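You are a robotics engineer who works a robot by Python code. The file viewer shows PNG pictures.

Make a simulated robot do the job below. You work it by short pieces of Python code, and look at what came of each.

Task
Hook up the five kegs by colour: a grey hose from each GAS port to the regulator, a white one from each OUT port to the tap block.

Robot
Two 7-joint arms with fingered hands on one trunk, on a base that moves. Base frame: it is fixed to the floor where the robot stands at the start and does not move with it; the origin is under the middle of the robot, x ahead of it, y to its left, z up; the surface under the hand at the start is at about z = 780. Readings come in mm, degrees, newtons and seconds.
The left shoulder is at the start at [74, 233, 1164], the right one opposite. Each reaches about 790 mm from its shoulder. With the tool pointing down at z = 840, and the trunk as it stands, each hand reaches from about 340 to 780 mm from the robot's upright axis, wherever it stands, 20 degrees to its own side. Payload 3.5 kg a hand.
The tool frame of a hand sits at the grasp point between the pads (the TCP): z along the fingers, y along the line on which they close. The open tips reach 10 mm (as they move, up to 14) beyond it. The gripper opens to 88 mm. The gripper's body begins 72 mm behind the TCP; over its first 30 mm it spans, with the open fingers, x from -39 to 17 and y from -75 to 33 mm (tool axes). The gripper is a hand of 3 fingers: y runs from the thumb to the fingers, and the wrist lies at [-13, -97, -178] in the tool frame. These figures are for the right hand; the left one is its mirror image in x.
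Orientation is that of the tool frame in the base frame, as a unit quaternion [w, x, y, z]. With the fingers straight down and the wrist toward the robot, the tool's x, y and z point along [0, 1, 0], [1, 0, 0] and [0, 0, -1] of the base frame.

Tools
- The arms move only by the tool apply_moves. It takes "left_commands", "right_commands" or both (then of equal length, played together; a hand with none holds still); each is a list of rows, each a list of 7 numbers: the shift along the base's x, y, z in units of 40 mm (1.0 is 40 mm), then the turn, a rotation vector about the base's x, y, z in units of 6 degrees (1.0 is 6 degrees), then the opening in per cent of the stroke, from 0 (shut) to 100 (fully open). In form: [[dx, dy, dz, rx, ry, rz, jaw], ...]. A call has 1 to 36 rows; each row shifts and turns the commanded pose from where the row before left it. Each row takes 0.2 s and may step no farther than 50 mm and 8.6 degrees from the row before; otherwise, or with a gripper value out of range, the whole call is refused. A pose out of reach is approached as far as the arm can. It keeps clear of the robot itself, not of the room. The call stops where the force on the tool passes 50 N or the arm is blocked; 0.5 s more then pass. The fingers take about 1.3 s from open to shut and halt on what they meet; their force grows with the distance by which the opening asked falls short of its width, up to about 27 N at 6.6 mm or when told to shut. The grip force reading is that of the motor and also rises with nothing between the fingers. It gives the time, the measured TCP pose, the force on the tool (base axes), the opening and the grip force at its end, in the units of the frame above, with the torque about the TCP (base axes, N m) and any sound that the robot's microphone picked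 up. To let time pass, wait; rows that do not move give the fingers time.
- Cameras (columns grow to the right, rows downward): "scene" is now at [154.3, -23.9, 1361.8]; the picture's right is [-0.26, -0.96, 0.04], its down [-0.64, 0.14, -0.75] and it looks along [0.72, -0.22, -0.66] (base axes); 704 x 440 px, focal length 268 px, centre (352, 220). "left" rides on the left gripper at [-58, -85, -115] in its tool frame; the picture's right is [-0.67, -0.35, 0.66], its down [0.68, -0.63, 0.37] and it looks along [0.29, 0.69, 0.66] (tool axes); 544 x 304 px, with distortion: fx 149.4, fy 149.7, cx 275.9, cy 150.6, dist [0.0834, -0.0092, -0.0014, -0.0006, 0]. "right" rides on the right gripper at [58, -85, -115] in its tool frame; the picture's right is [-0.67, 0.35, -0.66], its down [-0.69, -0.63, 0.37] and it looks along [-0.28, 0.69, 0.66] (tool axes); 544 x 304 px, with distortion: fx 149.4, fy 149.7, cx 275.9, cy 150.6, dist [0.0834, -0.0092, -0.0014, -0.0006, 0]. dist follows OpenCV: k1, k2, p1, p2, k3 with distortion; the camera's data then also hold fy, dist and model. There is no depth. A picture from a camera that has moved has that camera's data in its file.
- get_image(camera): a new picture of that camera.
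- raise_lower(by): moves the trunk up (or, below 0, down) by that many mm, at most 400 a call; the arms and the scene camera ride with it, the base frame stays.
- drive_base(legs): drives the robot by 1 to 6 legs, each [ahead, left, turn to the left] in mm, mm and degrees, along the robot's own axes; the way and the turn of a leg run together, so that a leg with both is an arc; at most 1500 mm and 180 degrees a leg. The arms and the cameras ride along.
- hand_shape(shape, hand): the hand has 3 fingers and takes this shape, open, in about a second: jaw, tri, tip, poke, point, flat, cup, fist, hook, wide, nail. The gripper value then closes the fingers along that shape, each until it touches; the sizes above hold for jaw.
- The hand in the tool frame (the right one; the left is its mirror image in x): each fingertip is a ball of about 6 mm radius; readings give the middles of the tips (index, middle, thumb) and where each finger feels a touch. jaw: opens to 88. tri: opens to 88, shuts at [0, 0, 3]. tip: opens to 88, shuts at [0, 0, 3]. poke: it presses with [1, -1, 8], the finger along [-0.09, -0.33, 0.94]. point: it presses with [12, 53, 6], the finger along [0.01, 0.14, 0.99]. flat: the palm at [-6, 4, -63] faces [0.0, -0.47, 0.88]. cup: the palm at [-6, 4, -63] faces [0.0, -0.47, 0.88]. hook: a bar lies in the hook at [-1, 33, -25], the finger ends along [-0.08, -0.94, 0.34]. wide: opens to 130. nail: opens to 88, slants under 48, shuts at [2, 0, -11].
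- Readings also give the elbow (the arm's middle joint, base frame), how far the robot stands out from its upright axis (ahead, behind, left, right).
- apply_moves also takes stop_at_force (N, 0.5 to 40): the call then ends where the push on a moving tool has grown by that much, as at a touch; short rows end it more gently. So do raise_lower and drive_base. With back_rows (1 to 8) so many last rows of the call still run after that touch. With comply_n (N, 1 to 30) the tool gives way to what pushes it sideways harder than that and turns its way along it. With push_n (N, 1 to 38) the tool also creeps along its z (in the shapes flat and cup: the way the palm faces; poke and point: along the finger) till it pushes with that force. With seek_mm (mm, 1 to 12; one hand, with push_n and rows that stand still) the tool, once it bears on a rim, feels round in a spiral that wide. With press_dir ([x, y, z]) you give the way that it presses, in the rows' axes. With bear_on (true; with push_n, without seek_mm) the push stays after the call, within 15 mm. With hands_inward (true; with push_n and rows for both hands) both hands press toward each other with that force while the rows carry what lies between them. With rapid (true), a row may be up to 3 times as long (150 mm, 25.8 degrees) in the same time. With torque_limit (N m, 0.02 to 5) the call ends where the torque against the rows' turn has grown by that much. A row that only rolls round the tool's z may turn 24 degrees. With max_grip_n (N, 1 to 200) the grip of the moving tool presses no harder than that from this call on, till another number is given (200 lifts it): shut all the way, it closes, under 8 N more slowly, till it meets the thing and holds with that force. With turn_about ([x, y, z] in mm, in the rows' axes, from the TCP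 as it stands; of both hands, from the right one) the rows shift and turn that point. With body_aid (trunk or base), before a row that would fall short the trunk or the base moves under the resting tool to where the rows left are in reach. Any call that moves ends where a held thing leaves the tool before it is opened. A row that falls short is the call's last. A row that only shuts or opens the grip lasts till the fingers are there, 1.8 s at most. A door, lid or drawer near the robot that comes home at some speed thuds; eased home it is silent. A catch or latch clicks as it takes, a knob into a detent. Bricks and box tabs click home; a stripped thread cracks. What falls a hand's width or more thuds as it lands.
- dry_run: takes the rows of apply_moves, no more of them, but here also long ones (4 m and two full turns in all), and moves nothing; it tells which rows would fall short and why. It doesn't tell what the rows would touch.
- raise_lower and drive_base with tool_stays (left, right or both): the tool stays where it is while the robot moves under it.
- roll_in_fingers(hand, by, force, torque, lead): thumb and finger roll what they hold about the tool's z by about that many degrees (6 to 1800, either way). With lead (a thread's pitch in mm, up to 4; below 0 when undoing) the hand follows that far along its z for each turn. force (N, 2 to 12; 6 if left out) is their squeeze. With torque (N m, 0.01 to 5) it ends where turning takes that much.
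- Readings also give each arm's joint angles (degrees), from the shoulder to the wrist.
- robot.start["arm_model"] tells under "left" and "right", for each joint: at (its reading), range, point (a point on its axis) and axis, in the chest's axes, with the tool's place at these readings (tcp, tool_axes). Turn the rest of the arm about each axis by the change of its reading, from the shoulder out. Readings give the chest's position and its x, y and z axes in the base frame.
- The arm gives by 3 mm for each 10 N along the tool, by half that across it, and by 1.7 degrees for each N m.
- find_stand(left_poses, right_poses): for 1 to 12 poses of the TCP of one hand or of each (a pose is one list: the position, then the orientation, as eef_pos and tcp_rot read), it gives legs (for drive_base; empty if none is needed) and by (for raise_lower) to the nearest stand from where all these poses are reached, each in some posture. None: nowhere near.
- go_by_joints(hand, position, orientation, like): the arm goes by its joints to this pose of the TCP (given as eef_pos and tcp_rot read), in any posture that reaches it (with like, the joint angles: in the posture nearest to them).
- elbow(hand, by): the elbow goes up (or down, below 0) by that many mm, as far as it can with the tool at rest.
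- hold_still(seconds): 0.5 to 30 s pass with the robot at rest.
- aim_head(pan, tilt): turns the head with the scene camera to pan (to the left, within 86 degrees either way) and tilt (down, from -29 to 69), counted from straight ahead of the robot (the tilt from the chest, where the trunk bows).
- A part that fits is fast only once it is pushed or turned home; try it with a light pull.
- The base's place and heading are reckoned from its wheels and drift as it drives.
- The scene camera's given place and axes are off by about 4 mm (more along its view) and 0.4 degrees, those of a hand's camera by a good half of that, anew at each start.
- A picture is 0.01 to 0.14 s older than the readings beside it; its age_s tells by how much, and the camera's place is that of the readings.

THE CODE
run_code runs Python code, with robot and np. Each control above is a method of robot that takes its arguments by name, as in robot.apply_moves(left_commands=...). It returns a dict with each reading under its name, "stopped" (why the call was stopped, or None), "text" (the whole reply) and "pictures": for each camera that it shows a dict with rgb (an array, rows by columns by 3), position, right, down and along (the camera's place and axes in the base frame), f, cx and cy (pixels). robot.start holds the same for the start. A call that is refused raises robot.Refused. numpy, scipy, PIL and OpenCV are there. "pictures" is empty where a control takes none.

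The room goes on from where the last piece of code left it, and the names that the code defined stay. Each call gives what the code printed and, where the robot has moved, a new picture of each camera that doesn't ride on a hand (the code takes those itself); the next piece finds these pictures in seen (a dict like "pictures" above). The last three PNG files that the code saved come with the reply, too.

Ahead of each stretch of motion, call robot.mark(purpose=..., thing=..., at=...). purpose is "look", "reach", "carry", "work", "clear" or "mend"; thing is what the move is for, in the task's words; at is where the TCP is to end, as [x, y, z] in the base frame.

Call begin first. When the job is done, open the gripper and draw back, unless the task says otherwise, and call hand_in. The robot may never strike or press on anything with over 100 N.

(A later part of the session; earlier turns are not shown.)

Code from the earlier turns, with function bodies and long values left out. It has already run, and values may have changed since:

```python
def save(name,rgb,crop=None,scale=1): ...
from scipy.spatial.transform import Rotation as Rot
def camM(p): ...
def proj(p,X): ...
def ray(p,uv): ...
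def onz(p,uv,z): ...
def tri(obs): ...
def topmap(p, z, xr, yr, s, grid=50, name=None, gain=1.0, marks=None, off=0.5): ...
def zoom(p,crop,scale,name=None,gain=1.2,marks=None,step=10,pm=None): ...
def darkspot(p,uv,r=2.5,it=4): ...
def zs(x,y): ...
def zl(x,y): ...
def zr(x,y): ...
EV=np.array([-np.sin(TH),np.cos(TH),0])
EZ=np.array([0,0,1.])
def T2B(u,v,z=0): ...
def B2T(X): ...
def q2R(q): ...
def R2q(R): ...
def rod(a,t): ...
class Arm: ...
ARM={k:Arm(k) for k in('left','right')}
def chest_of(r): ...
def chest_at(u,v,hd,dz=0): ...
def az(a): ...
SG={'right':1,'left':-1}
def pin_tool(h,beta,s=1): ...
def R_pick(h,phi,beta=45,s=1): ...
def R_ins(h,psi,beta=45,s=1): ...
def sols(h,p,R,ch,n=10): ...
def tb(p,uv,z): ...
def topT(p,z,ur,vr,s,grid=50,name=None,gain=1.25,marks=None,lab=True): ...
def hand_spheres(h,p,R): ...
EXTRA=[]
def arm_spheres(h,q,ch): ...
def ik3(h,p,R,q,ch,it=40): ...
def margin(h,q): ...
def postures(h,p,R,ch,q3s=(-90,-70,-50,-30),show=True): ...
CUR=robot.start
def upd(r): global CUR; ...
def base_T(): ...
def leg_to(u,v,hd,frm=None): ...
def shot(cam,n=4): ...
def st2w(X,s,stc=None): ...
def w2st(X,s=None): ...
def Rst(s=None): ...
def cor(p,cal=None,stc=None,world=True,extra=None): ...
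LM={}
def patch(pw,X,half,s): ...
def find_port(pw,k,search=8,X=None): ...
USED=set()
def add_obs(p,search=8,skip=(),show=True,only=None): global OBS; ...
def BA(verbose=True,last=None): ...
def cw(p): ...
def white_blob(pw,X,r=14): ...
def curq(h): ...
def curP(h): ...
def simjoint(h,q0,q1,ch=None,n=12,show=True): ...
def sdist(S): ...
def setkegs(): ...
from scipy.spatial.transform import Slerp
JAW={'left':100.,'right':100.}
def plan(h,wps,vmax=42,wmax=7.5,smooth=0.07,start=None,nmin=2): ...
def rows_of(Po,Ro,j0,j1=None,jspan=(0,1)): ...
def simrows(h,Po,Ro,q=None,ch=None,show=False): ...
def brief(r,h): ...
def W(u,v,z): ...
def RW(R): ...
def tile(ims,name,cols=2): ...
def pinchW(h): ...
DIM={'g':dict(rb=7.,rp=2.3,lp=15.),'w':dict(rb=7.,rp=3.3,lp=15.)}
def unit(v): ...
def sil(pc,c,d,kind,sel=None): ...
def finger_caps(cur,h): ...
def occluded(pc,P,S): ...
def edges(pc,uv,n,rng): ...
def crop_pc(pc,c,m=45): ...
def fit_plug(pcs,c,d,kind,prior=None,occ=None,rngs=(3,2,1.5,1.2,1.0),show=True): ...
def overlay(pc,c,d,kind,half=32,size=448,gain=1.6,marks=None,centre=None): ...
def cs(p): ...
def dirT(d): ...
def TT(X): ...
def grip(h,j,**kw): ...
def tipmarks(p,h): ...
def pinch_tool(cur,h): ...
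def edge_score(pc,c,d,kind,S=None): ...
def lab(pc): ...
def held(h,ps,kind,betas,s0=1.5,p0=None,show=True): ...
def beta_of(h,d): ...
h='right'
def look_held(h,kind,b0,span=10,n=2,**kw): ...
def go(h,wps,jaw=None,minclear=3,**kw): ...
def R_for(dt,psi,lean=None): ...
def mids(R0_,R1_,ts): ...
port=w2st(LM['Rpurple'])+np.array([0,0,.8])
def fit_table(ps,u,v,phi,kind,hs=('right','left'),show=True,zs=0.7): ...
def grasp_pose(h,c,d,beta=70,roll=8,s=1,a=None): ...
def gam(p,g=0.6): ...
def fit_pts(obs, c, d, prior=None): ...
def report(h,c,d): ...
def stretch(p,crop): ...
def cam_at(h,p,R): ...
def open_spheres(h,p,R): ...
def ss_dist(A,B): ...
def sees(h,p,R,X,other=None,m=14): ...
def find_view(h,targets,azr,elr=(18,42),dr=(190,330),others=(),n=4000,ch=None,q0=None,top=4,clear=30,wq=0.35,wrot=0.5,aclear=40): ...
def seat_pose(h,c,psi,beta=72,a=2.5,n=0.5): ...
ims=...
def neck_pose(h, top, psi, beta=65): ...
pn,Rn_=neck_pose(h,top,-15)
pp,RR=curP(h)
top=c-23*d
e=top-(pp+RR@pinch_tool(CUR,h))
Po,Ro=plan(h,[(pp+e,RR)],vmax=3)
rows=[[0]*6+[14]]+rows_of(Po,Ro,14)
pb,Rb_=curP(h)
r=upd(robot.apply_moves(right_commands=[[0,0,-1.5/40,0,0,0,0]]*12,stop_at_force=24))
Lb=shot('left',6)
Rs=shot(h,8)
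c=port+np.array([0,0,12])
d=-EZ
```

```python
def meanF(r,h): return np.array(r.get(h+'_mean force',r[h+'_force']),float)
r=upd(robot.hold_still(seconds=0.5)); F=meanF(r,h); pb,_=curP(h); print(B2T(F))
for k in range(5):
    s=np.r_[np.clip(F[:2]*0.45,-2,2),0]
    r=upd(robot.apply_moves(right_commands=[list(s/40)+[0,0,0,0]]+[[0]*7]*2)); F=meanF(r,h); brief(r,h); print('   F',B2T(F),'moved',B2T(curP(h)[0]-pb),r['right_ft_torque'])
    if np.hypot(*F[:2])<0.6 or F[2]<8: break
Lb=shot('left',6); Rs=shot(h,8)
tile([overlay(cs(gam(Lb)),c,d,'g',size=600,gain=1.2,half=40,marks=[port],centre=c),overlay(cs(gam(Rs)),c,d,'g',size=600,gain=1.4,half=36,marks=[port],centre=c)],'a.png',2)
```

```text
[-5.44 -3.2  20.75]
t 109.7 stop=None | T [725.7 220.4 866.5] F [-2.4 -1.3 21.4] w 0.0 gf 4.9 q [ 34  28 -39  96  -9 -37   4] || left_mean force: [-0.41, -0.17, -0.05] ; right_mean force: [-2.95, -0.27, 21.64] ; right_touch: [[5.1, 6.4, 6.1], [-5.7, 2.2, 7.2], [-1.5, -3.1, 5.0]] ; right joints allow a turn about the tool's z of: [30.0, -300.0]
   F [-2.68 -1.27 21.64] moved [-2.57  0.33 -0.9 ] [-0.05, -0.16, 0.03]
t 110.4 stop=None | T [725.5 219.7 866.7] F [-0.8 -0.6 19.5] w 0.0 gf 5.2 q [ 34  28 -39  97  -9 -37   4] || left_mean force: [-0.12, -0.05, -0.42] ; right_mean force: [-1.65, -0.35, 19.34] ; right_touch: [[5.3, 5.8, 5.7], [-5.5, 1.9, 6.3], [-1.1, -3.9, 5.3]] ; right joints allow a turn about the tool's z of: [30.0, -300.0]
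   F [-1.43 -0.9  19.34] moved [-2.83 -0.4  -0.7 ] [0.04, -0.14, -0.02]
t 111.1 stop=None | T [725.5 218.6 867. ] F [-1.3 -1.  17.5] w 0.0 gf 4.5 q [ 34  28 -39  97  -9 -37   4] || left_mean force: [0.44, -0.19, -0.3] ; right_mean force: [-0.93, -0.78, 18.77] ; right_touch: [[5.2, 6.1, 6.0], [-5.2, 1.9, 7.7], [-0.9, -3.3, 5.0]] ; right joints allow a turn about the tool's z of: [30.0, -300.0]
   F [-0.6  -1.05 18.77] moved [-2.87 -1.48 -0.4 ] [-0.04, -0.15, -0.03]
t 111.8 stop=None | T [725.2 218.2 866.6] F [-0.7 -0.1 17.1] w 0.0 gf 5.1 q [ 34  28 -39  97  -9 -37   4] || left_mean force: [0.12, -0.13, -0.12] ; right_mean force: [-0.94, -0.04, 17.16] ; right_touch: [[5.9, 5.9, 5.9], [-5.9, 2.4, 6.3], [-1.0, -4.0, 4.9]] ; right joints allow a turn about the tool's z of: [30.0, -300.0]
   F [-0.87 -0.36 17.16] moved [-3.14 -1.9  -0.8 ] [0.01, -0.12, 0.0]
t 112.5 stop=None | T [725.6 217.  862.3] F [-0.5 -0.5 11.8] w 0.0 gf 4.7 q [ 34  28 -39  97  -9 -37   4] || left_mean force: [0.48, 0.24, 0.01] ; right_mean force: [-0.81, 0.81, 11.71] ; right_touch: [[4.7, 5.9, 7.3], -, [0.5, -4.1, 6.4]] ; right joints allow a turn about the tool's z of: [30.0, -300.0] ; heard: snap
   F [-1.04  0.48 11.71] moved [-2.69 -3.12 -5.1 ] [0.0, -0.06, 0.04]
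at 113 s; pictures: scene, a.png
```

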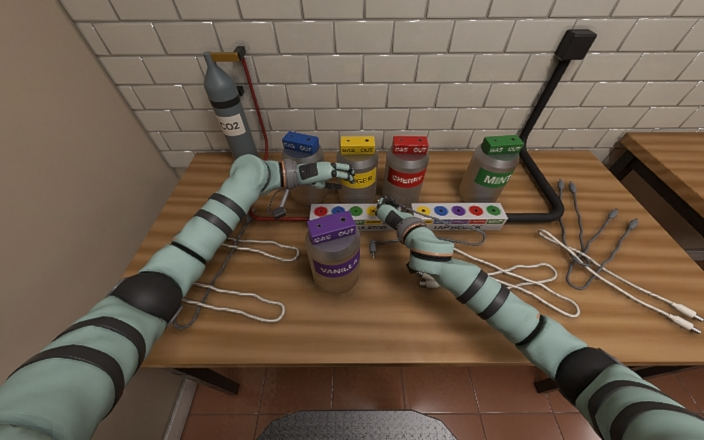

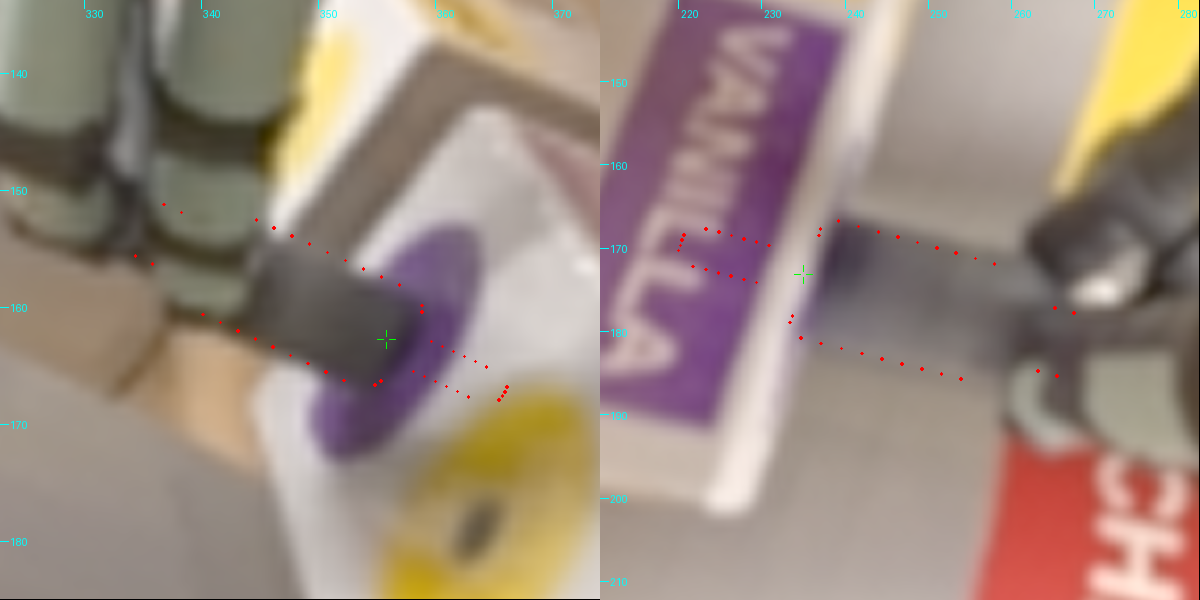

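```python
USED.add('Rpurple'); DONE=['Rpurple']
pp,RR=curP(h); Rt=RW(R_ins(h,-15,40))
robot.mark(purpose='clear',thing='grey hose plug in the regulator purple port',at=W(660,190,930).tolist())
r=upd(robot.apply_moves(right_commands=[[0,0,2/40,0,0,0,15],[0,0,3/40,0,0,0,30],[0,0,3/40,0,0,0,30]])); JAW[h]=30; brief(r,h)
pp,RR=curP(h)
go(h,[(pp-25*RR[:,2]+np.array([0,0,12]),RR),(W(660,190,930),Rt)],vmax=25)
St=shot('scene',6); Rt_=shot(h,4); Lt=shot('left',4)
topT(cw(St),788,(450,800),(-200,420),2.2,name='a.png',gain=1.4)
tile([zoom(Lt,(290,60,544,260),2.7,gain=1.4,step=0),zoom(Rt_,(100,60,354,260),2.7,gain=1.6,step=0)],'b.png')
```

```text
t 113.6 stop=None | T [725.6 216.4 866.1] F [1.  0.9 0.1] w 28.8 gf 0.0 q [ 34  29 -39  98  -7 -38   4] || right joints allow a turn about the tool's z of: [30.0, -300.0]
t 115.7 stop=None | T [660.7 189.7 930.1] F [-0.5  0.1  0.4] w 26.4 gf 0.1 q [ 51  51 -42 116  60 -67  -2] || right joints allow a turn about the tool's z of: [110.0, -280.0]
at 116 s; pictures: scene, a.png, b.png
```

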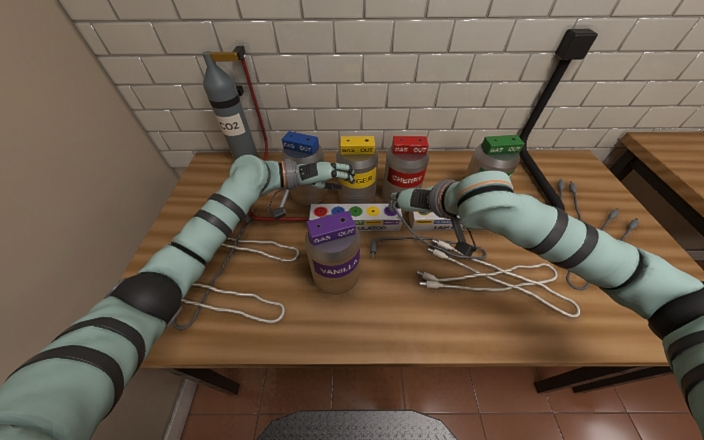

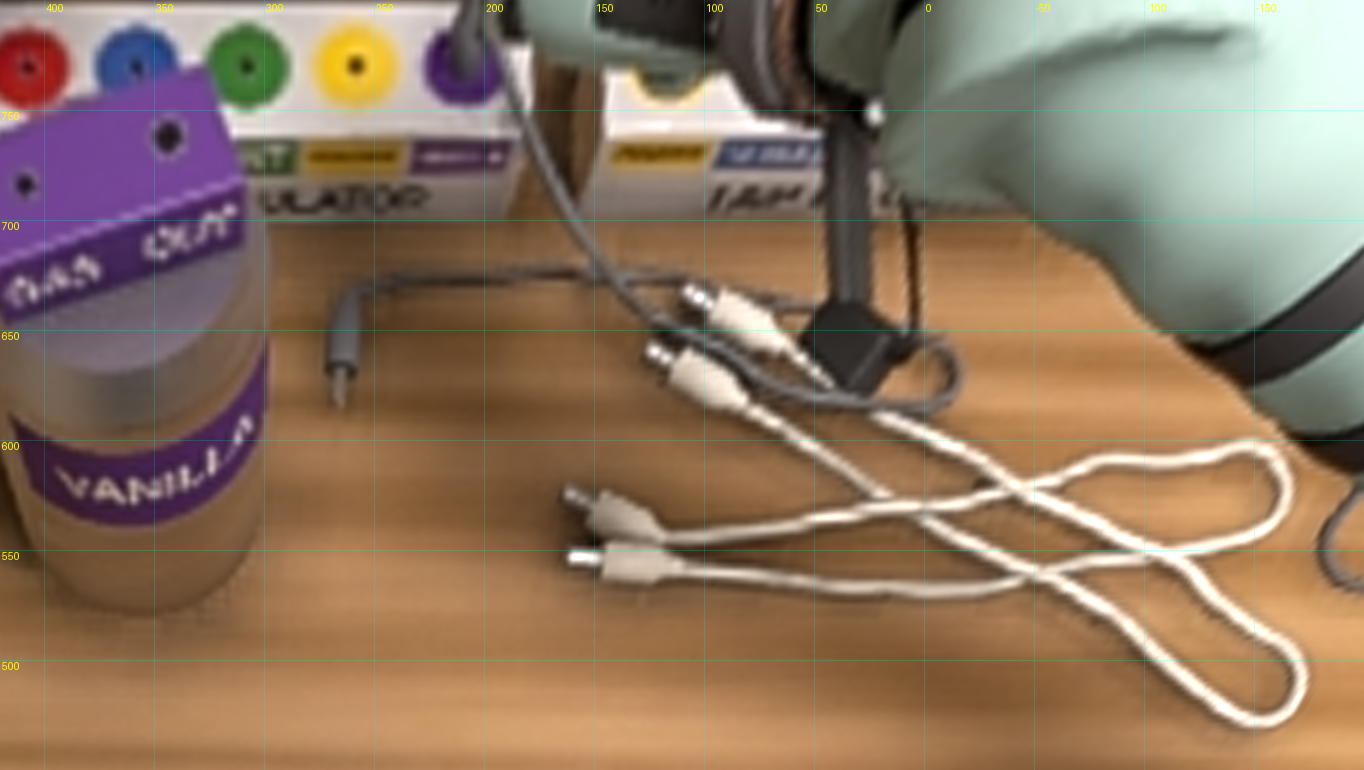

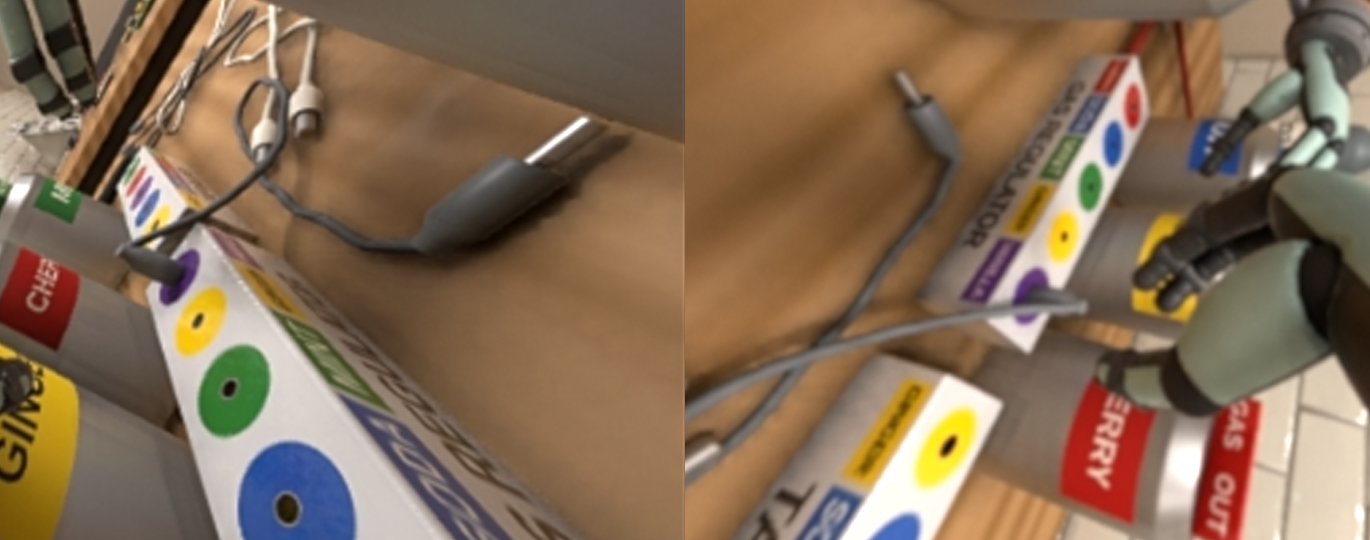

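```python
def other_spheres(h):
    o='left' if h=='right' else 'right'; S,_=arm_spheres(o,curq(o),chest_of(CUR)); p,R=curP(o); ft=np.array(CUR[o+'_fingertips'])
    return np.vstack([S,np.c_[p+ft@R.T,np.full(3,8.)]])
def simrows(h,Po,Ro,q=None,ch=None,show=False,O=None):
    q=curq(h) if q is None else q; own=ch is None; ch=ch or chest_of(CUR); C,CR=ch; out=[]
    if O is None and own: O=other_spheres(h)
    for p,R in zip(Po,Ro.as_matrix()):
        q,e=ARM[h].ik(CR.T@(p-C),CR.T@R,q,margin=2); S,Ps=arm_spheres(h,q,ch); d=sdist(S)
        if O is not None: d=min(d,(round(ss_dist(np.vstack([S,np.r_[p,15]]),O)),'other arm',-1))
        out.append((q,e,d))
        if show: print(B2T(p).round(0),q.round(0),round(e,2),d)
    return dict(qend=q.round(0),err=round(max(o[1] for o in out),3),marg=round(min(margin(h,o[0]) for o in out)),clear=min(o[2] for o in out))
def simseq(h,legs,q=None,start=None,ch=None,O=None):
    start=start or curP(h)
    for nm,wps in legs:
        Po,Ro=plan(h,wps,start=start); s=simrows(h,Po[1:],Ro[1:],q=q,ch=ch,O=O); print(nm,len(Po)-1,s); q=s['qend']; start=wps[-1]
def post(k): t=B2T(LM[k]); return (t[0],t[1],8,t[2]+38)
EXTRA[:]=[post('Rpurple')]
c,d=fit_table([St,Lt,Rt_],643,264,177,'g')
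tile([overlay(cs(p),c,d,'g',size=400,gain=1.9) for p in(St,Lt,Rt_)],'a.png',3)
pg,Rg,ct,dt=grasp_pose(h,c,d,beta=85,roll=3,a=1.5); print(ct)
port=w2st(LM['Gpurple'])+np.array([0,0,.8]); print(TT(port))
Ri=R_for(dt,15); tgt=port+np.array([0,0,12])-Ri@(ct+27*dt); Rm=mids(Rg,Ri,[.05,.6,.95])
simseq(h,[('pick',[(pg+np.array([0,0,70])-15*EV,Rg),(pg+np.array([0,0,12]),Rg)]),('down',[(pg,Rg)]),('carry',[(pg+np.array([0,0,60])-10*EV,Rm[0]),(W(610,245,990),Rm[1]),(W(585,300,1040),Rm[2]),(tgt,Ri)]),('in',[(tgt-np.array([0,0,27]),Ri)])])
```

```text
fit [(42, 0.24), (11, 0.41), (41, 0.39)] sd [0.3 0.3 0.3 1.  0.9]
plug [643.9 263.9 788.3] (174.9, 0.4)
[-0.48 -0.5   2.85]
[568.7 377.7 974.6]
pick 9 {'qend': array([ 60.,  32., -51.,  69., 113., -74., -30.]), 'err': 0.0, 'marg': 30, 'clear': (26, 'purple', 1)}
down 2 {'qend': array([ 59.,  31., -51.,  68., 112., -73., -32.]), 'err': 0.0, 'marg': 51, 'clear': (21, 'table', 2)}
carry 16 {'qend': array([ 39.,  25., -47., 128.,  18., -50., -39.]), 'err': 0.0, 'marg': 11, 'clear': (17, 'purple', 1)}
in 3 {'qend': array([ 36.,  25., -48., 125.,  14., -45., -40.]), 'err': 0.0, 'marg': 17, 'clear': (4, 'purple', 2)}
at 116 s; pictures: a.png
```

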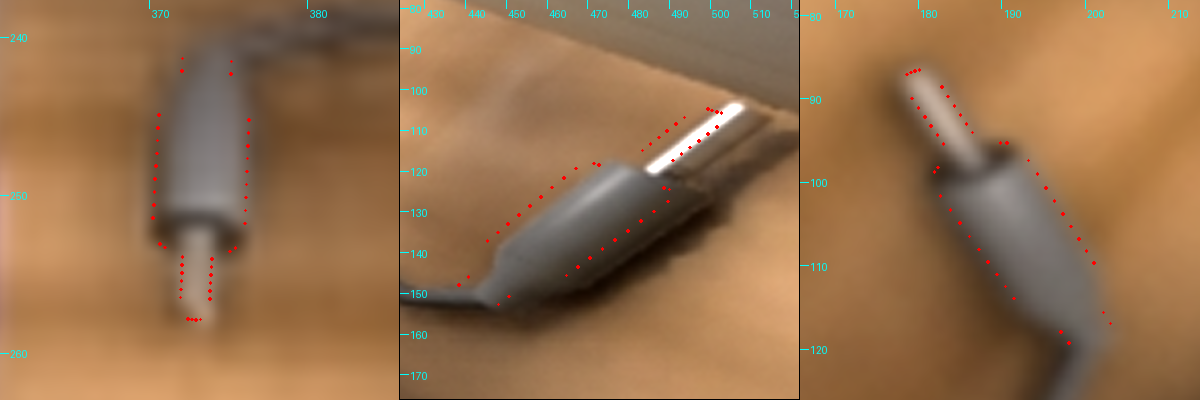

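```python
DIM['g'].update(rb=7.,rp=2.4); DIM['w'].update(rb=7.,rp=3.3); ZP=787.8
def descend_grip(h,pg,Rg,force=8,jaw_ok=True):
    r=go(h,[(pg+np.array([0,0,6]),Rg),(pg+np.array([0,0,-5]),Rg)],vmax=2.5,stop_at_force=2.5,smooth=0,minclear=-99,check=False)
    off=B2T(curP(h)[0]-pg); print('off',off)
    if off[2]>3.5: raise RuntimeError('stopped high')
    grip(h,0,push_n=3,press_dir=[0,0,-1],max_grip_n=force); print('off',B2T(curP(h)[0]-pg),CUR[h+'_fingertips'])
pg,Rg,ct,dt=grasp_pose(h,c,d,beta=85,roll=3,a=3)
robot.mark(purpose='reach',thing='grey hose plug',at=pg.tolist())
go(h,[(pg+np.array([0,0,70])-15*EV,Rg),(pg+np.array([0,0,12]),Rg)],jaw=29)
descend_grip(h,pg,Rg)
Ru=shot(h,4); Su=shot('scene',4)
c,d=fit_table([Ru,Su],*TT(c)[:2],dirT(d)[0],'g',zs=1.); report(h,c,d)
tile([overlay(cs(p),c,d,'g',size=460,gain=1.9,marks=tipmarks(p,h)) for p in(Ru,Su)],'a.png',3)
```

```text
t 118.0 stop=None | T [644.4 263.6 802.1] F [-1.  -0.9  0.8] w 26.4 gf 0.0 q [ 59  32 -50  70 112 -74 -30] || right joints allow a turn about the tool's z of: [170.0, -50.0]
t 120.0 stop=stopped in row 8 (right hand): the force on the tool changed by as much as was asked; the commanded pose now lies on the row's line, as far along as the tool got | T [645.4 265.4 790.9] F [-0.8 -0.3  0.5] w 26.9 gf 0.0 q [ 59  30 -50  68 112 -74 -31] || right joints allow a turn about the tool's z of: [170.0, -40.0] ; stopped in row 8 (right hand): the force on the tool changed by as much as was asked; the commanded pose now lies on the row's line, as far along as the tool got
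off [0.26 1.24 0.2 ]
t 122.0 stop=None | T [646.  265.1 790.6] F [ 0.2 -0.6  2.4] w 13.8 gf 8.2 q [ 59  30 -50  68 112 -74 -32] || right_touch: [[4.9, 7.6, 2.3], [-8.9, 7.1, 3.1], [0.8, -8.4, 3.1]] ; right joints allow a turn about the tool's z of: [170.0, -40.0]
off [ 0.81  0.91 -0.1 ] [[5.2, 11.9, 2.7], [-9.2, 11.5, 2.9], [0.5, -12.0, 2.5]]
fit [(26, 0.47), (25, 0.69)] sd [0.6 0.6 0.8 2.3 1.2]
plug [645.8 265.3 787.7] (-179.2, -0.5)
c tool [-0.11  0.02  2.87] beta 85 ytilt -6 tip [618.8 264.9 787.5] dir [-1.   -0.01 -0.01]
at 122 s; pictures: scene, a.png
```

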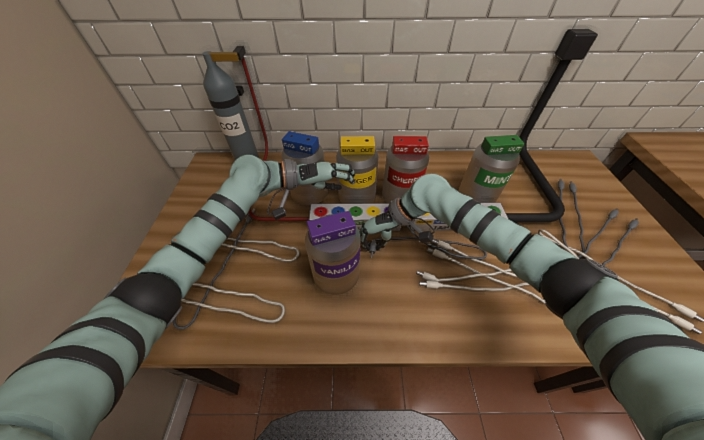

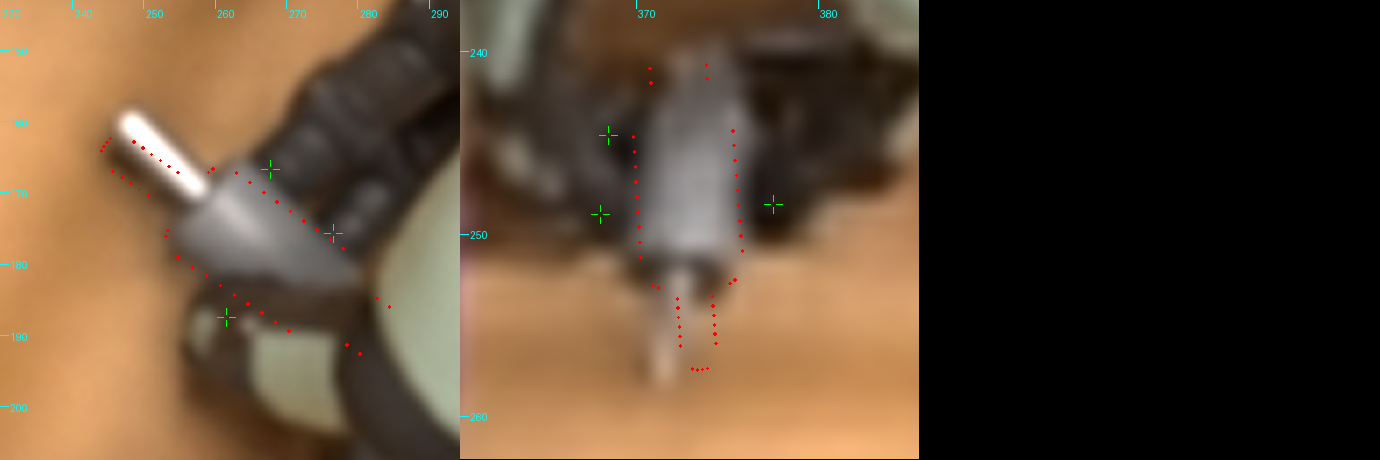

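```python
ct=np.array([0.3,-0.3,2.9]); dt=pin_tool(h,85); pp,RR=curP(h)
Ri=R_for(dt,20); tgt=port+np.array([0,0,9])-Ri@(ct+27*dt); Rm=mids(RR,Ri,[.05,.6,.95])
robot.mark(purpose='carry',thing='grey hose plug to the vanilla keg GAS port',at=(tgt-np.array([0,0,24])).tolist())
go(h,[(pp+np.array([0,0,60])-10*EV,Rm[0]),(W(610,245,990),Rm[1]),(W(580,310,1042),Rm[2]),(tgt,Ri)]); print(CUR['right_fingertips'])
Rv=shot(h,8); Sv=shot('scene',8); pp,RR=curP(h); c=pp+RR@ct; d=RR@dt; print(TT(c+27*d))
tile([overlay(cs(gam(Rv)),c,d,'g',size=680,marks=[port],centre=c+18*d,gain=1.3,half=30),overlay(cs(gam(Sv)),c,d,'g',size=680,gain=1.2,half=36,marks=[port],centre=c+18*d)],'a.png',2)
```

```text
t 125.7 stop=None | T [ 564.7  377.1 1009.9] F [ 0.7 -1.   0.5] w 8.9 gf 8.0 q [ 37  25 -44 127  28 -46 -49] || right_touch: [[6.3, 6.1, 2.6], [-9.9, 6.8, 4.1], [-0.9, -8.5, 3.1]] ; right joints allow a turn about the tool's z of: [70.0, -170.0]
[[6.4, 10.0, 2.4], [-8.3, 10.5, 3.7], [-0.8, -11.6, 2.6]]
[567.2 377.9 982.3]
at 127 s; pictures: scene, a.png
```

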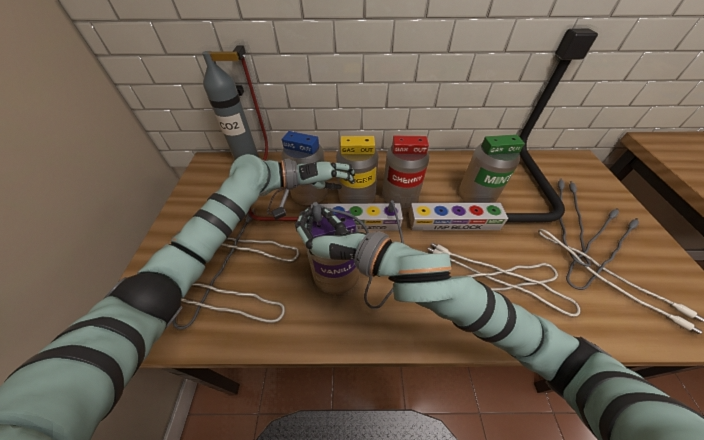

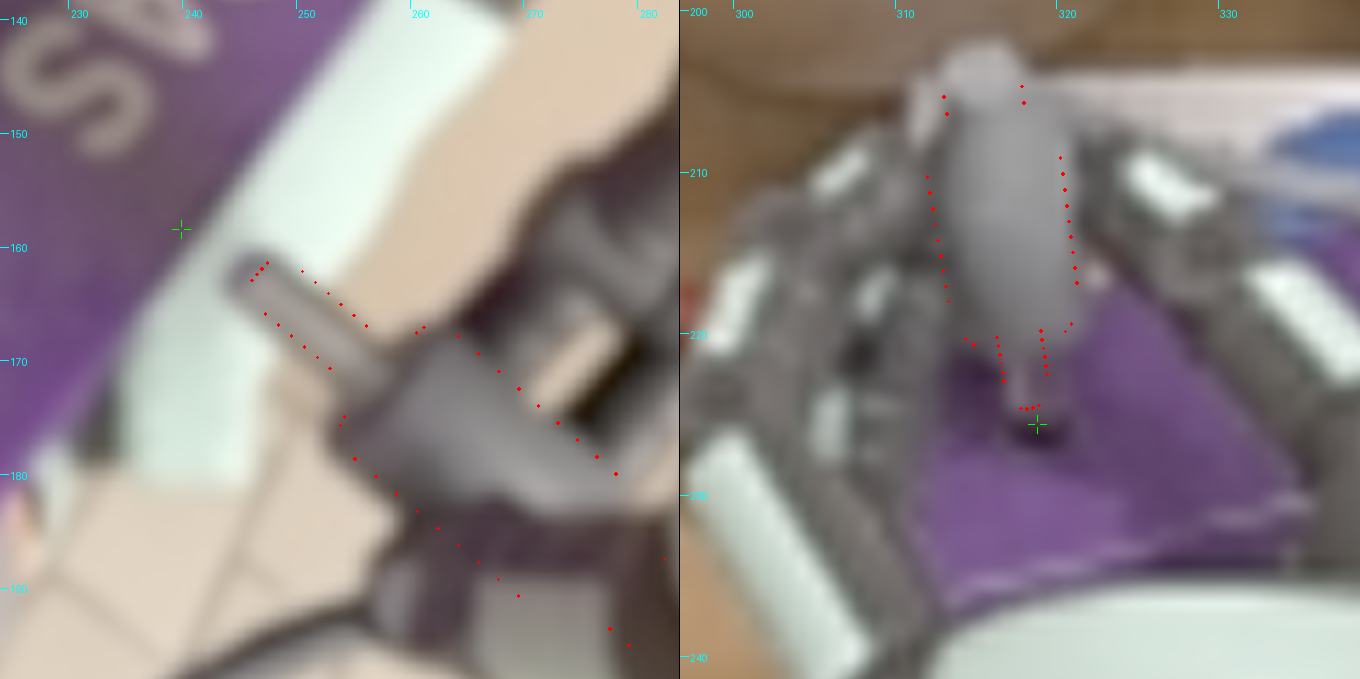

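```python
LT=29.5
def inhand_prior(h,ct,dt,sy=0.8,sd=4):
    pp,RR=curP(h)
    return lambda c,d: np.r_[(RR.T@(c-pp)-ct)/np.array([2.5,sy,2.5]),np.degrees((RR.T@d-dt))/np.array([12,sd,12])]
c,d=fit_pts([(cs(Rv),LT,(244.8,161.3),.4),(cs(Rv),13,(257.3,171.8),.7),(cs(Sv),LT,(318.6,225.0),.4),(cs(Sv),-24,(315.5,205.0),.7),(cs(Sv),0,(317.3,214.5),.6)],c,d,inhand_prior(h,ct,dt))
report(h,c,d); e=port-(c+LT*d); print('err',B2T(e))
robot.mark(purpose='work',thing='grey hose plug into the vanilla keg GAS port',at=(pp+e-np.array([0,0,16])).tolist())
p_in=pp+e
r=go(h,[(p_in+np.array([0,0,1.5]),RR)],vmax=2,minclear=-99,check=False); print('off',B2T(curP(h)[0]-p_in))
r=upd(robot.apply_moves(right_commands=[[0,0,-1.5/40,0,0,0,0]]*5,stop_at_force=4)); brief(r,h); print('off',B2T(curP(h)[0]-p_in))
Rw=shot(h,6); Sw=shot('scene',6); pp2,RR2=curP(h); c2=pp2+RR2@RR.T@(c-pp); d2=RR2@RR.T@d
DIM['g']['lp']=DIM['w']['lp']=17.5
tile([overlay(cs(gam(Rw)),c2,d2,'g',size=560,marks=[port],centre=c2+18*d2,gain=1.3,half=30),overlay(cs(gam(Sw)),c2,d2,'g',size=560,gain=1.2,half=36,marks=[port],centre=c2+18*d2)],'a.png',2)
```

```text
res [-0.1 -0.6  0.5 -0.6  0.6 -1.   0.1 -0.2 -0.3 -0.5]
c tool [ 0.55 -0.67  1.62] beta 83 ytilt -1 tip [566.9 377.  982.2] dir [ 0.02  0.   -1.  ]
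err [ 1.73  0.72 -5.08]
t 127.7 stop=None | T [ 568.6  376.4 1006.9] F [-0.6  0.6 -0.7] w 8.8 gf 7.8 q [ 37  26 -44 126  27 -44 -50] || right_touch: [[5.6, 7.8, 3.5], [-9.6, 7.0, 4.2], [-1.9, -7.8, 2.7]] ; right joints allow a turn about the tool's z of: [70.0, -170.0]
off [ 2.16 -1.42  2.08]
t 129.2 stop=None | T [ 567.2  378.3 1000.4] F [-0.2  0.2  1.9] w 8.9 gf 8.0 q [ 36  26 -44 126  26 -43 -51] || right_touch: [[6.7, 7.2, 2.7], [-9.7, 6.6, 3.6], [-0.7, -8.4, 2.9]] ; right joints allow a turn about the tool's z of: [80.0, -180.0]
off [ 0.8   0.53 -4.42]
at 129 s; pictures: scene, a.png
```

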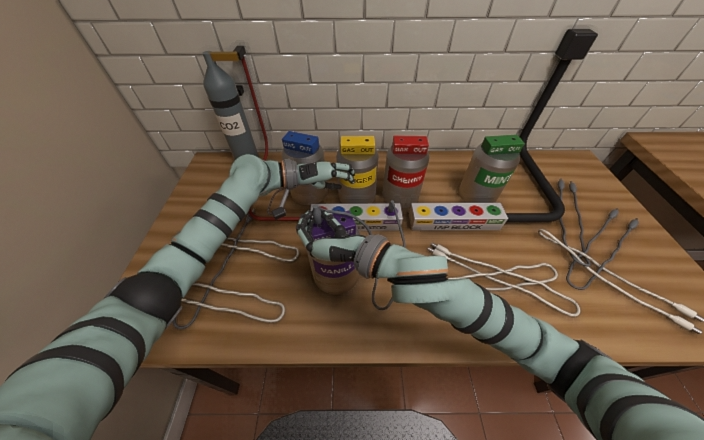

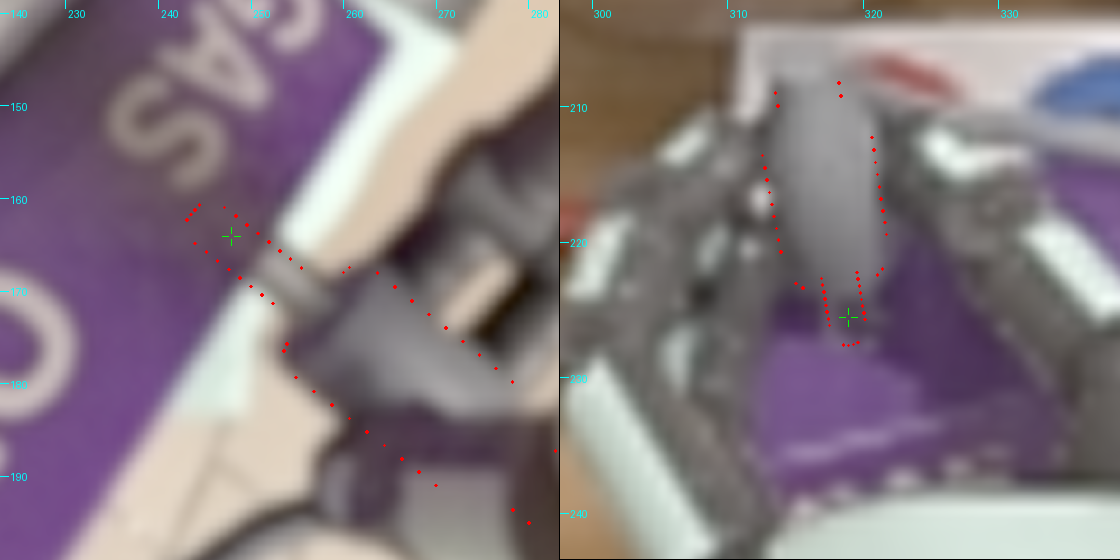

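```python
r=upd(robot.apply_moves(right_commands=[[0,0,-1.6/40,0,0,0,0]]*11,stop_at_force=14,comply_n=1,max_grip_n=12)); brief(r,h); print('off',B2T(curP(h)[0]-p_in),CUR['right_fingertips'],np.degrees(Rot.from_matrix(curP(h)[1]@RR.T).as_rotvec()))
Rw=shot(h,6); Sw=shot('scene',6); c2=port+np.array([0,0,13]); d2=-EZ
tile([overlay(cs(gam(Rw)),c2,d2,'g',size=560,marks=[port],centre=c2,gain=1.3,half=30),overlay(cs(gam(Sw)),c2,d2,'g',size=560,gain=1.2,half=36,marks=[port],centre=c2)],'a.png',2)
```

```text
t 131.9 stop=None | T [566.1 377.4 985.1] F [-1.6 -1.  13.2] w 7.3 gf 11.3 q [ 35  26 -46 124  24 -39 -52] || right_touch: [[4.4, 7.0, 1.9], [-9.1, 7.4, 4.2], [-6.0, -8.0, 2.3]] ; right joints allow a turn about the tool's z of: [80.0, -180.0]
off [ -0.34  -0.42 -19.72] [[5.4, 9.7, 2.9], [-9.6, 10.6, 3.6], [-6.2, -11.6, 2.1]] [-0.   -0.89 -0.  ]
at 132 s; pictures: scene, a.png
```

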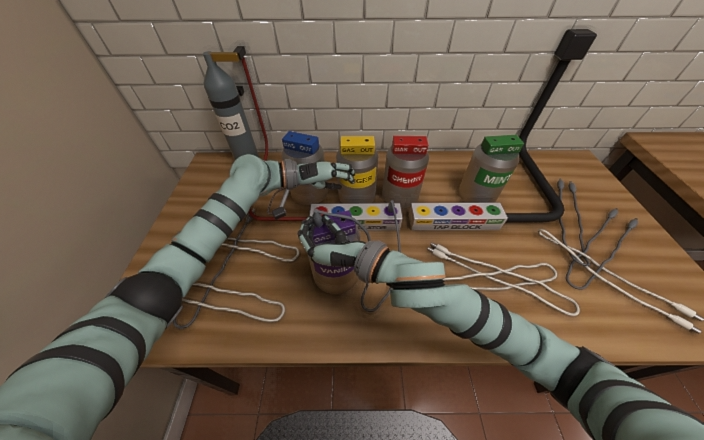

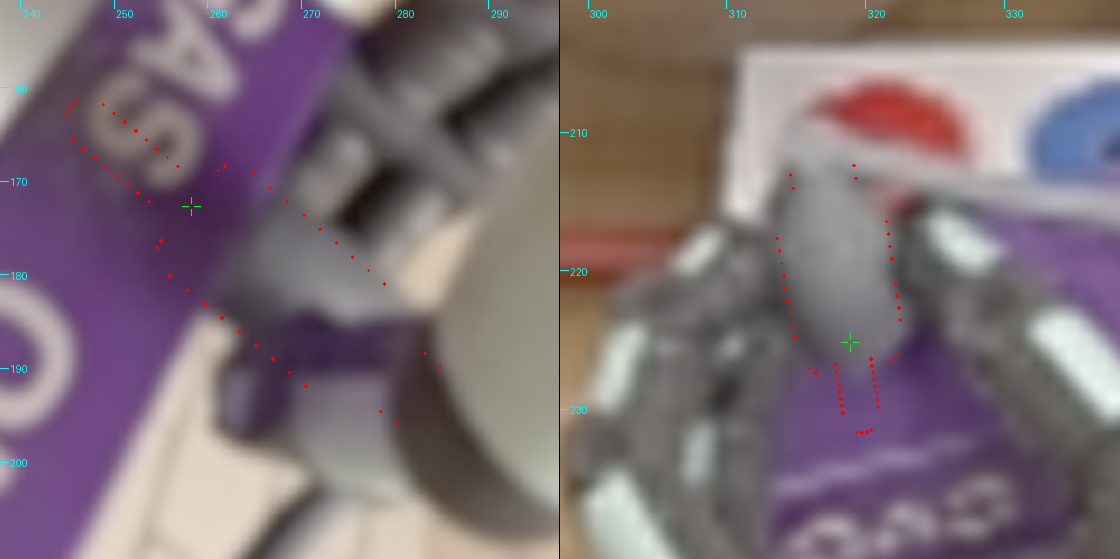

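```python
pp,RR=curP(h)
r=upd(robot.apply_moves(right_commands=[[0,0,3/40,0,0,0,12],[0,0,4/40,0,0,0,24]])); JAW[h]=24; brief(r,h)
top=port+np.array([0,0,13+4+24]); pn,Rn_=neck_pose(h,top,20,beta=80)
robot.mark(purpose='work',thing='grey hose plug into the vanilla keg GAS port',at=(pn-np.array([0,0,8])).tolist())
go(h,[(pn,Rn_)],wmax=5,minclear=-9,jaw=18); print('off',B2T(curP(h)[0]-pn))
Rw=shot(h,6); Sw=shot('scene',6)
c2,d2=fit_plug([cs(gam(Rw)),cs(gam(Sw))],port+np.array([0,0,16]),-EZ,'g',occ=[finger_caps(Rw['cur'],h)]*2,rngs=(1.5,1.2,1)); print(TT(c2),B2T(d2),pinchW(h))
c2=port+np.array([0,0,13]); d2=-EZ
tile([overlay(cs(gam(Rw)),c2,d2,'g',size=560,marks=[port],centre=c2,gain=1.3,half=36),overlay(cs(gam(Sw)),c2,d2,'g',size=560,gain=1.2,half=36,marks=[port],centre=c2)],'a.png',2)
```

```text
t 132.9 stop=None | T [568.1 377.1 988.9] F [-0.8  0.5  0.5] w 16.7 gf 0.1 q [ 35  26 -45 125  25 -40 -52] || right joints allow a turn about the tool's z of: [80.0, -180.0]
t 134.4 stop=None | T [ 565.7  378.2 1017. ] F [-0.2 -0.1 -2.5] w 16.1 gf 0.0 q [ 32  20 -40 127  27 -42 -43] || right joints allow a turn about the tool's z of: [50.0, -190.0]
off [-1.65  1.18 -1.46]
fit [(31, 0.45), (17, 0.52)] sd [0.8 0.3 0.5 3.6 5.4]
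[568.  377.6 991.7] [ 0.05  0.04 -1.  ] [ 567.78  379.59 1012.96]
at 136 s; pictures: scene, a.png
```

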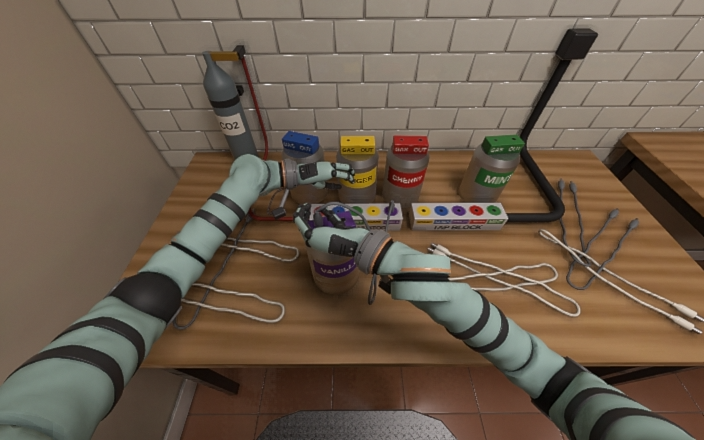

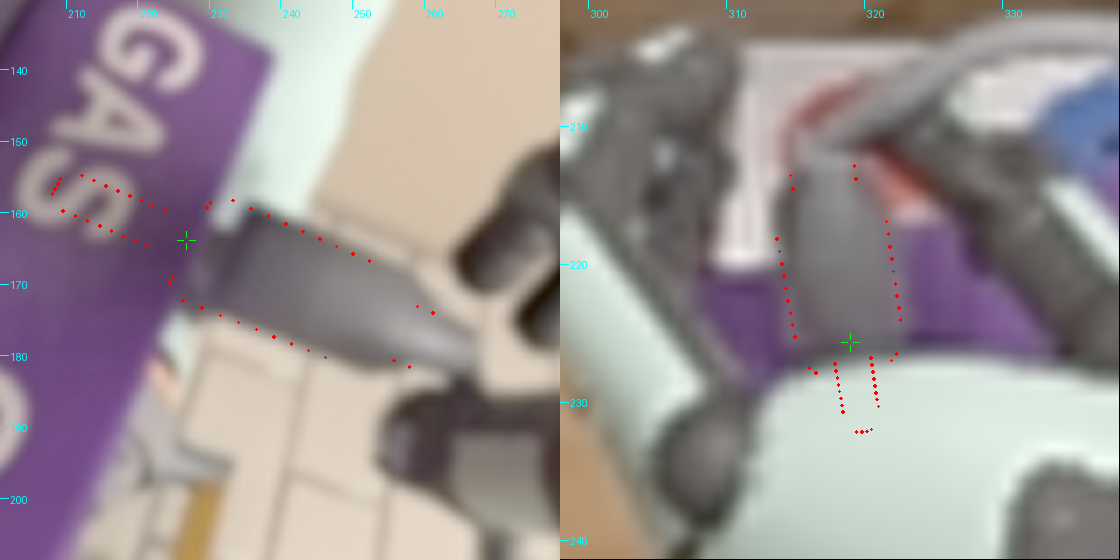

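```python
grip(h,0,max_grip_n=14); print(CUR['right_fingertips'],pinchW(h))
pb,Rb_=curP(h)
def heard(r): return [l for l in r['text'].split('\n') if l.startswith('heard')]
for k,n in enumerate((5,2,2,2,2)):
    r=upd(robot.apply_moves(right_commands=[[0,0,-1.6/40,0,0,0,0]]*n,stop_at_force=25,comply_n=1)); print(r['t'],r['stopped'],B2T(r['right_force']),'moved',B2T(curP(h)[0]-pb),CUR['right_fingertips'],heard(r))
    if heard(r) or r['right_force'][2]>24: break
Rw=shot(h,6); Sw=shot('scene',6)
tile([overlay(cs(gam(Rw)),c2,d2,'g',size=560,marks=[port],centre=c2,gain=1.3,half=36),overlay(cs(gam(Sw)),c2,d2,'g',size=560,gain=1.2,half=36,marks=[port],centre=c2)],'a.png',2)
```

```text
t 137.1 stop=None | T [ 565.9  378.  1017.4] F [-1.8 -3.   0.8] w 0.0 gf 10.0 q [ 32  20 -40 127  27 -42 -43] || left_mean force: [-0.17, 0.02, -0.03] ; right_mean force: [-0.58, -0.55, -1.35] ; right_touch: [[4.9, 3.3, 3.6], -, [4.6, -4.6, 4.3]] ; right joints allow a turn about the tool's z of: [50.0, -190.0]
[[4.9, 7.0, 3.9], [-9.2, 2.6, 4.1], [1.2, -9.9, 3.5]] [ 568.97  378.43 1013.5 ]
138.8 None [-0.98 -1.11  6.1 ] moved [-1.19 -0.54 -4.9 ] [[4.2, 7.9, 3.5], [-8.8, 1.8, 2.8], [-1.1, -8.7, 3.0]] []
139.7 None [-0.53 -3.18 13.8 ] moved [-1.55 -1.   -6.5 ] [[6.6, 8.3, 4.1], [-8.8, 1.8, 2.8], [-1.1, -8.7, 3.0]] []
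140.7 None [-0.52 -2.64 15.8 ] moved [-1.56 -0.68 -8.9 ] [[6.6, 9.1, 4.1], [-8.8, 1.8, 2.8], [-1.1, -8.7, 3.0]] []
141.6 None [ 0.87 -1.49 17.4 ] moved [ -1.07  -1.14 -11.1 ] [[6.6, 9.1, 4.1], [-8.8, 1.8, 2.8], [-1.1, -8.7, 3.0]] ['heard: snap']
at 142 s; pictures: scene, a.png
```

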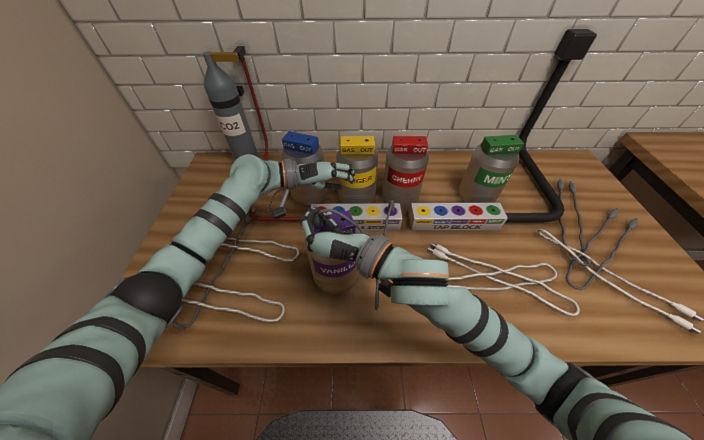

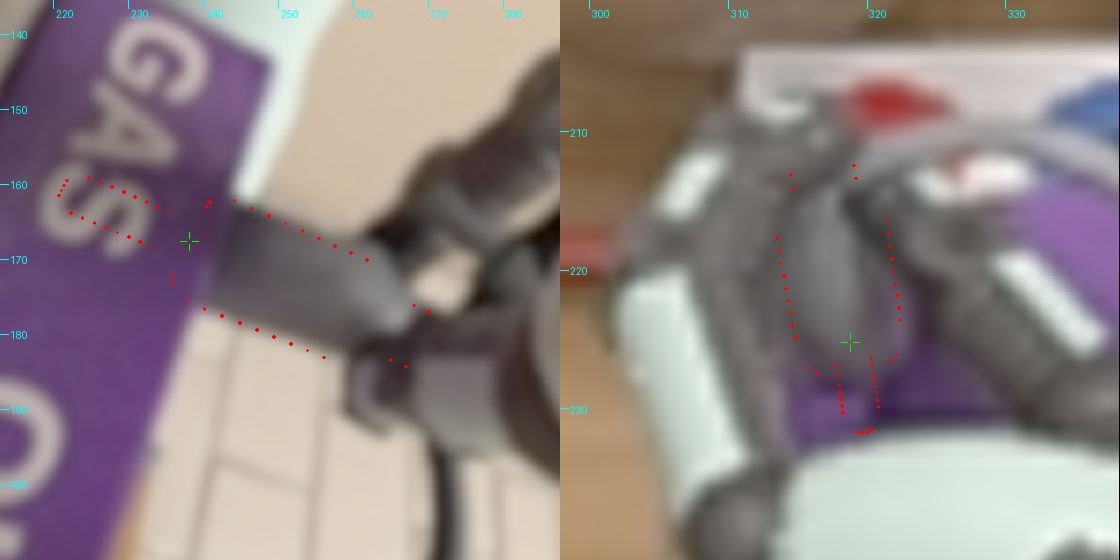

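```python
USED.add('Gpurple'); DONE.append('Gpurple'); EXTRA[:]=[post(k) for k in DONE]
def resample(Po,Ro,n):
    t=np.linspace(0,len(Po)-1,n+1); i=np.arange(len(Po)); return np.stack([np.interp(t,i,Po[:,k]) for k in range(3)],1),Slerp(i,Ro)(t)
def go2(wl,wr,jl=None,jr=None,minclear=3,dry=False,skip=1,**kw):
    pk={k:kw.pop(k) for k in('vmax','wmax','smooth') if k in kw}
    PL=plan('left',wl,**pk); PR=plan('right',wr,**pk); n=max(len(PL[0]),len(PR[0]))-1; PL=resample(*PL,n); PR=resample(*PR,n)
    ch=chest_of(CUR); C,CR=ch; q={k:curq(k) for k in JAW}; worst=(999,); err=0
    for i in range(1,n+1):
        S={}
        for k,(Po,Ro) in(('left',PL),('right',PR)):
            q[k],e=ARM[k].ik(CR.T@(Po[i]-C),CR.T@Ro[i].as_matrix(),q[k],margin=2); err=max(err,e); S[k]=np.vstack([arm_spheres(k,q[k],ch)[0]])
            if i>=skip: worst=min(worst,sdist(S[k])+(k,i))
        worst=min(worst,(round(ss_dist(S['left'],S['right'])),'arms',i))
    rl=rows_of(*PL,JAW['left'],jl); rr=rows_of(*PR,JAW['right'],jr)
    t=robot.dry_run(left_commands=rl[:36],right_commands=rr[:36])['text']; ok=t.startswith('every row'); print(n,'rows',worst,round(err,3),q['left'].round(0),q['right'].round(0),'' if ok else t)
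    if dry: return
    if not ok or worst[0]<minclear: raise RuntimeError('refused by me')
    r=upd(robot.apply_moves(left_commands=rl,right_commands=rr,**kw))
    if jl is not None: JAW['left']=jl
    if jr is not None: JAW['right']=jr
    brief(r,'left'); brief(r,'right'); return r
def release(h,j=26):
    r=upd(robot.apply_moves(**{h+'_commands':[[0,0,3/40,0,0,0,j/2],[0,0,4/40,0,0,0,j]]})); JAW[h]=j; return r
robot.mark(purpose='clear',thing='grey hose plug in the vanilla keg GAS port',at=W(520,300,1090).tolist())
release(h)
pp,RR=curP(h); pl_,Rl_=curP('left')
wr=[(pp-35*RR[:,2]-np.array([0,0,2]),RR),(W(515,345,1050),RR),(W(530,290,1100),mids(RR,RW(R_pick(h,70,85)),[.3])[0])]
wl=[(W(725,360,1000),Rl_),(W(690,430,1090),Rl_),(W(640,470,1130),Rl_)]
go2(wl,wr,jr=29,vmax=30)
Sx=shot('scene',4); save('a.png',np.clip(Sx['rgb']*1.3,0,255),(150,120,560,380),3.3)
```

```text
11 rows (20, 'purple', 2, 'right', 1) 0.093 [ 51.  59. -15.  99. 142. -64. -46.] [ 24. -21. -26. 142.  16. -93. -24.] right hand would fall short: row 7, 8, 9, 10, 11 (row 7: the arm would meet the robot's body; short by 12.0 mm and 6.0 degrees; the last pose is in reach with the trunk moved by 50.0 mm; with body_aid the robot looks for a place from which the rows are in reach)
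left fingertips at the last pose, as now bent (base frame): [[746.0, 197.0, 1138.0], [759.0, 196.0, 1143.0], [763.0, 224.0, 1115.0]]
right fingertips at the last pose, as now bent (base frame): [[603.0, 95.0, 1106.0], [605.0, 85.0, 1115.0], [580.0, 68.0, 1089.0]]
Traceback (most recent call last):
  File "code68", line 30, in <module>
    go2(wl,wr,jr=29,vmax=30)
    ~~~^^^^^^^^^^^^^^^^^^^^^
  File "code68", line 18, in go2
    if not ok or worst[0]<minclear: raise RuntimeError('refused by me')
                                    ^^^^^^^^^^^^^^^^^^^^^^^^^^^^^^^^^^^
RuntimeError: refused by me
at 143 s; pictures: scene
```

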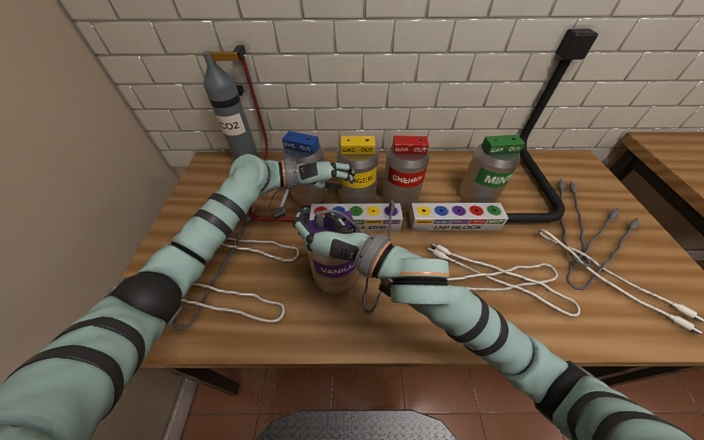

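```python
pp,RR=curP(h)
wr=[(pp-33*RR[:,2]-np.array([0,0,2]),RR),(W(538,362,1050),RR),(W(575,345,1090),RR)]
go2(wl,wr,jr=29,vmax=30)
Sx=shot('scene',4); save('a.png',np.clip(Sx['rgb']*1.3,0,255),(150,120,560,380),3.3)
```

```text
11 rows (19, 'purple', 2, 'right', 1) 0 [ 51.  59. -15.  99. 142. -64. -46.] [ 41.  26. -31. 132.  41. -53. -36.] 
t 146.5 stop=None | T [ 639.3  471.1 1130.7] F [-0.4  0.3 -0.6] w 24.9 gf 0.2 q [ 50  60 -14 100 142 -64 -45] || left joints allow a turn about the tool's z of: [60.0, -40.0] ; right joints allow a turn about the tool's z of: [50.0, -200.0]
t 146.5 stop=None | T [ 576.5  345.2 1091.7] F [0.5 0.1 0.1] w 24.6 gf 0.1 q [ 41  25 -31 133  40 -54 -36] || left joints allow a turn about the tool's z of: [60.0, -40.0] ; right joints allow a turn about the tool's z of: [50.0, -200.0]
at 146 s; pictures: scene, a.png
```

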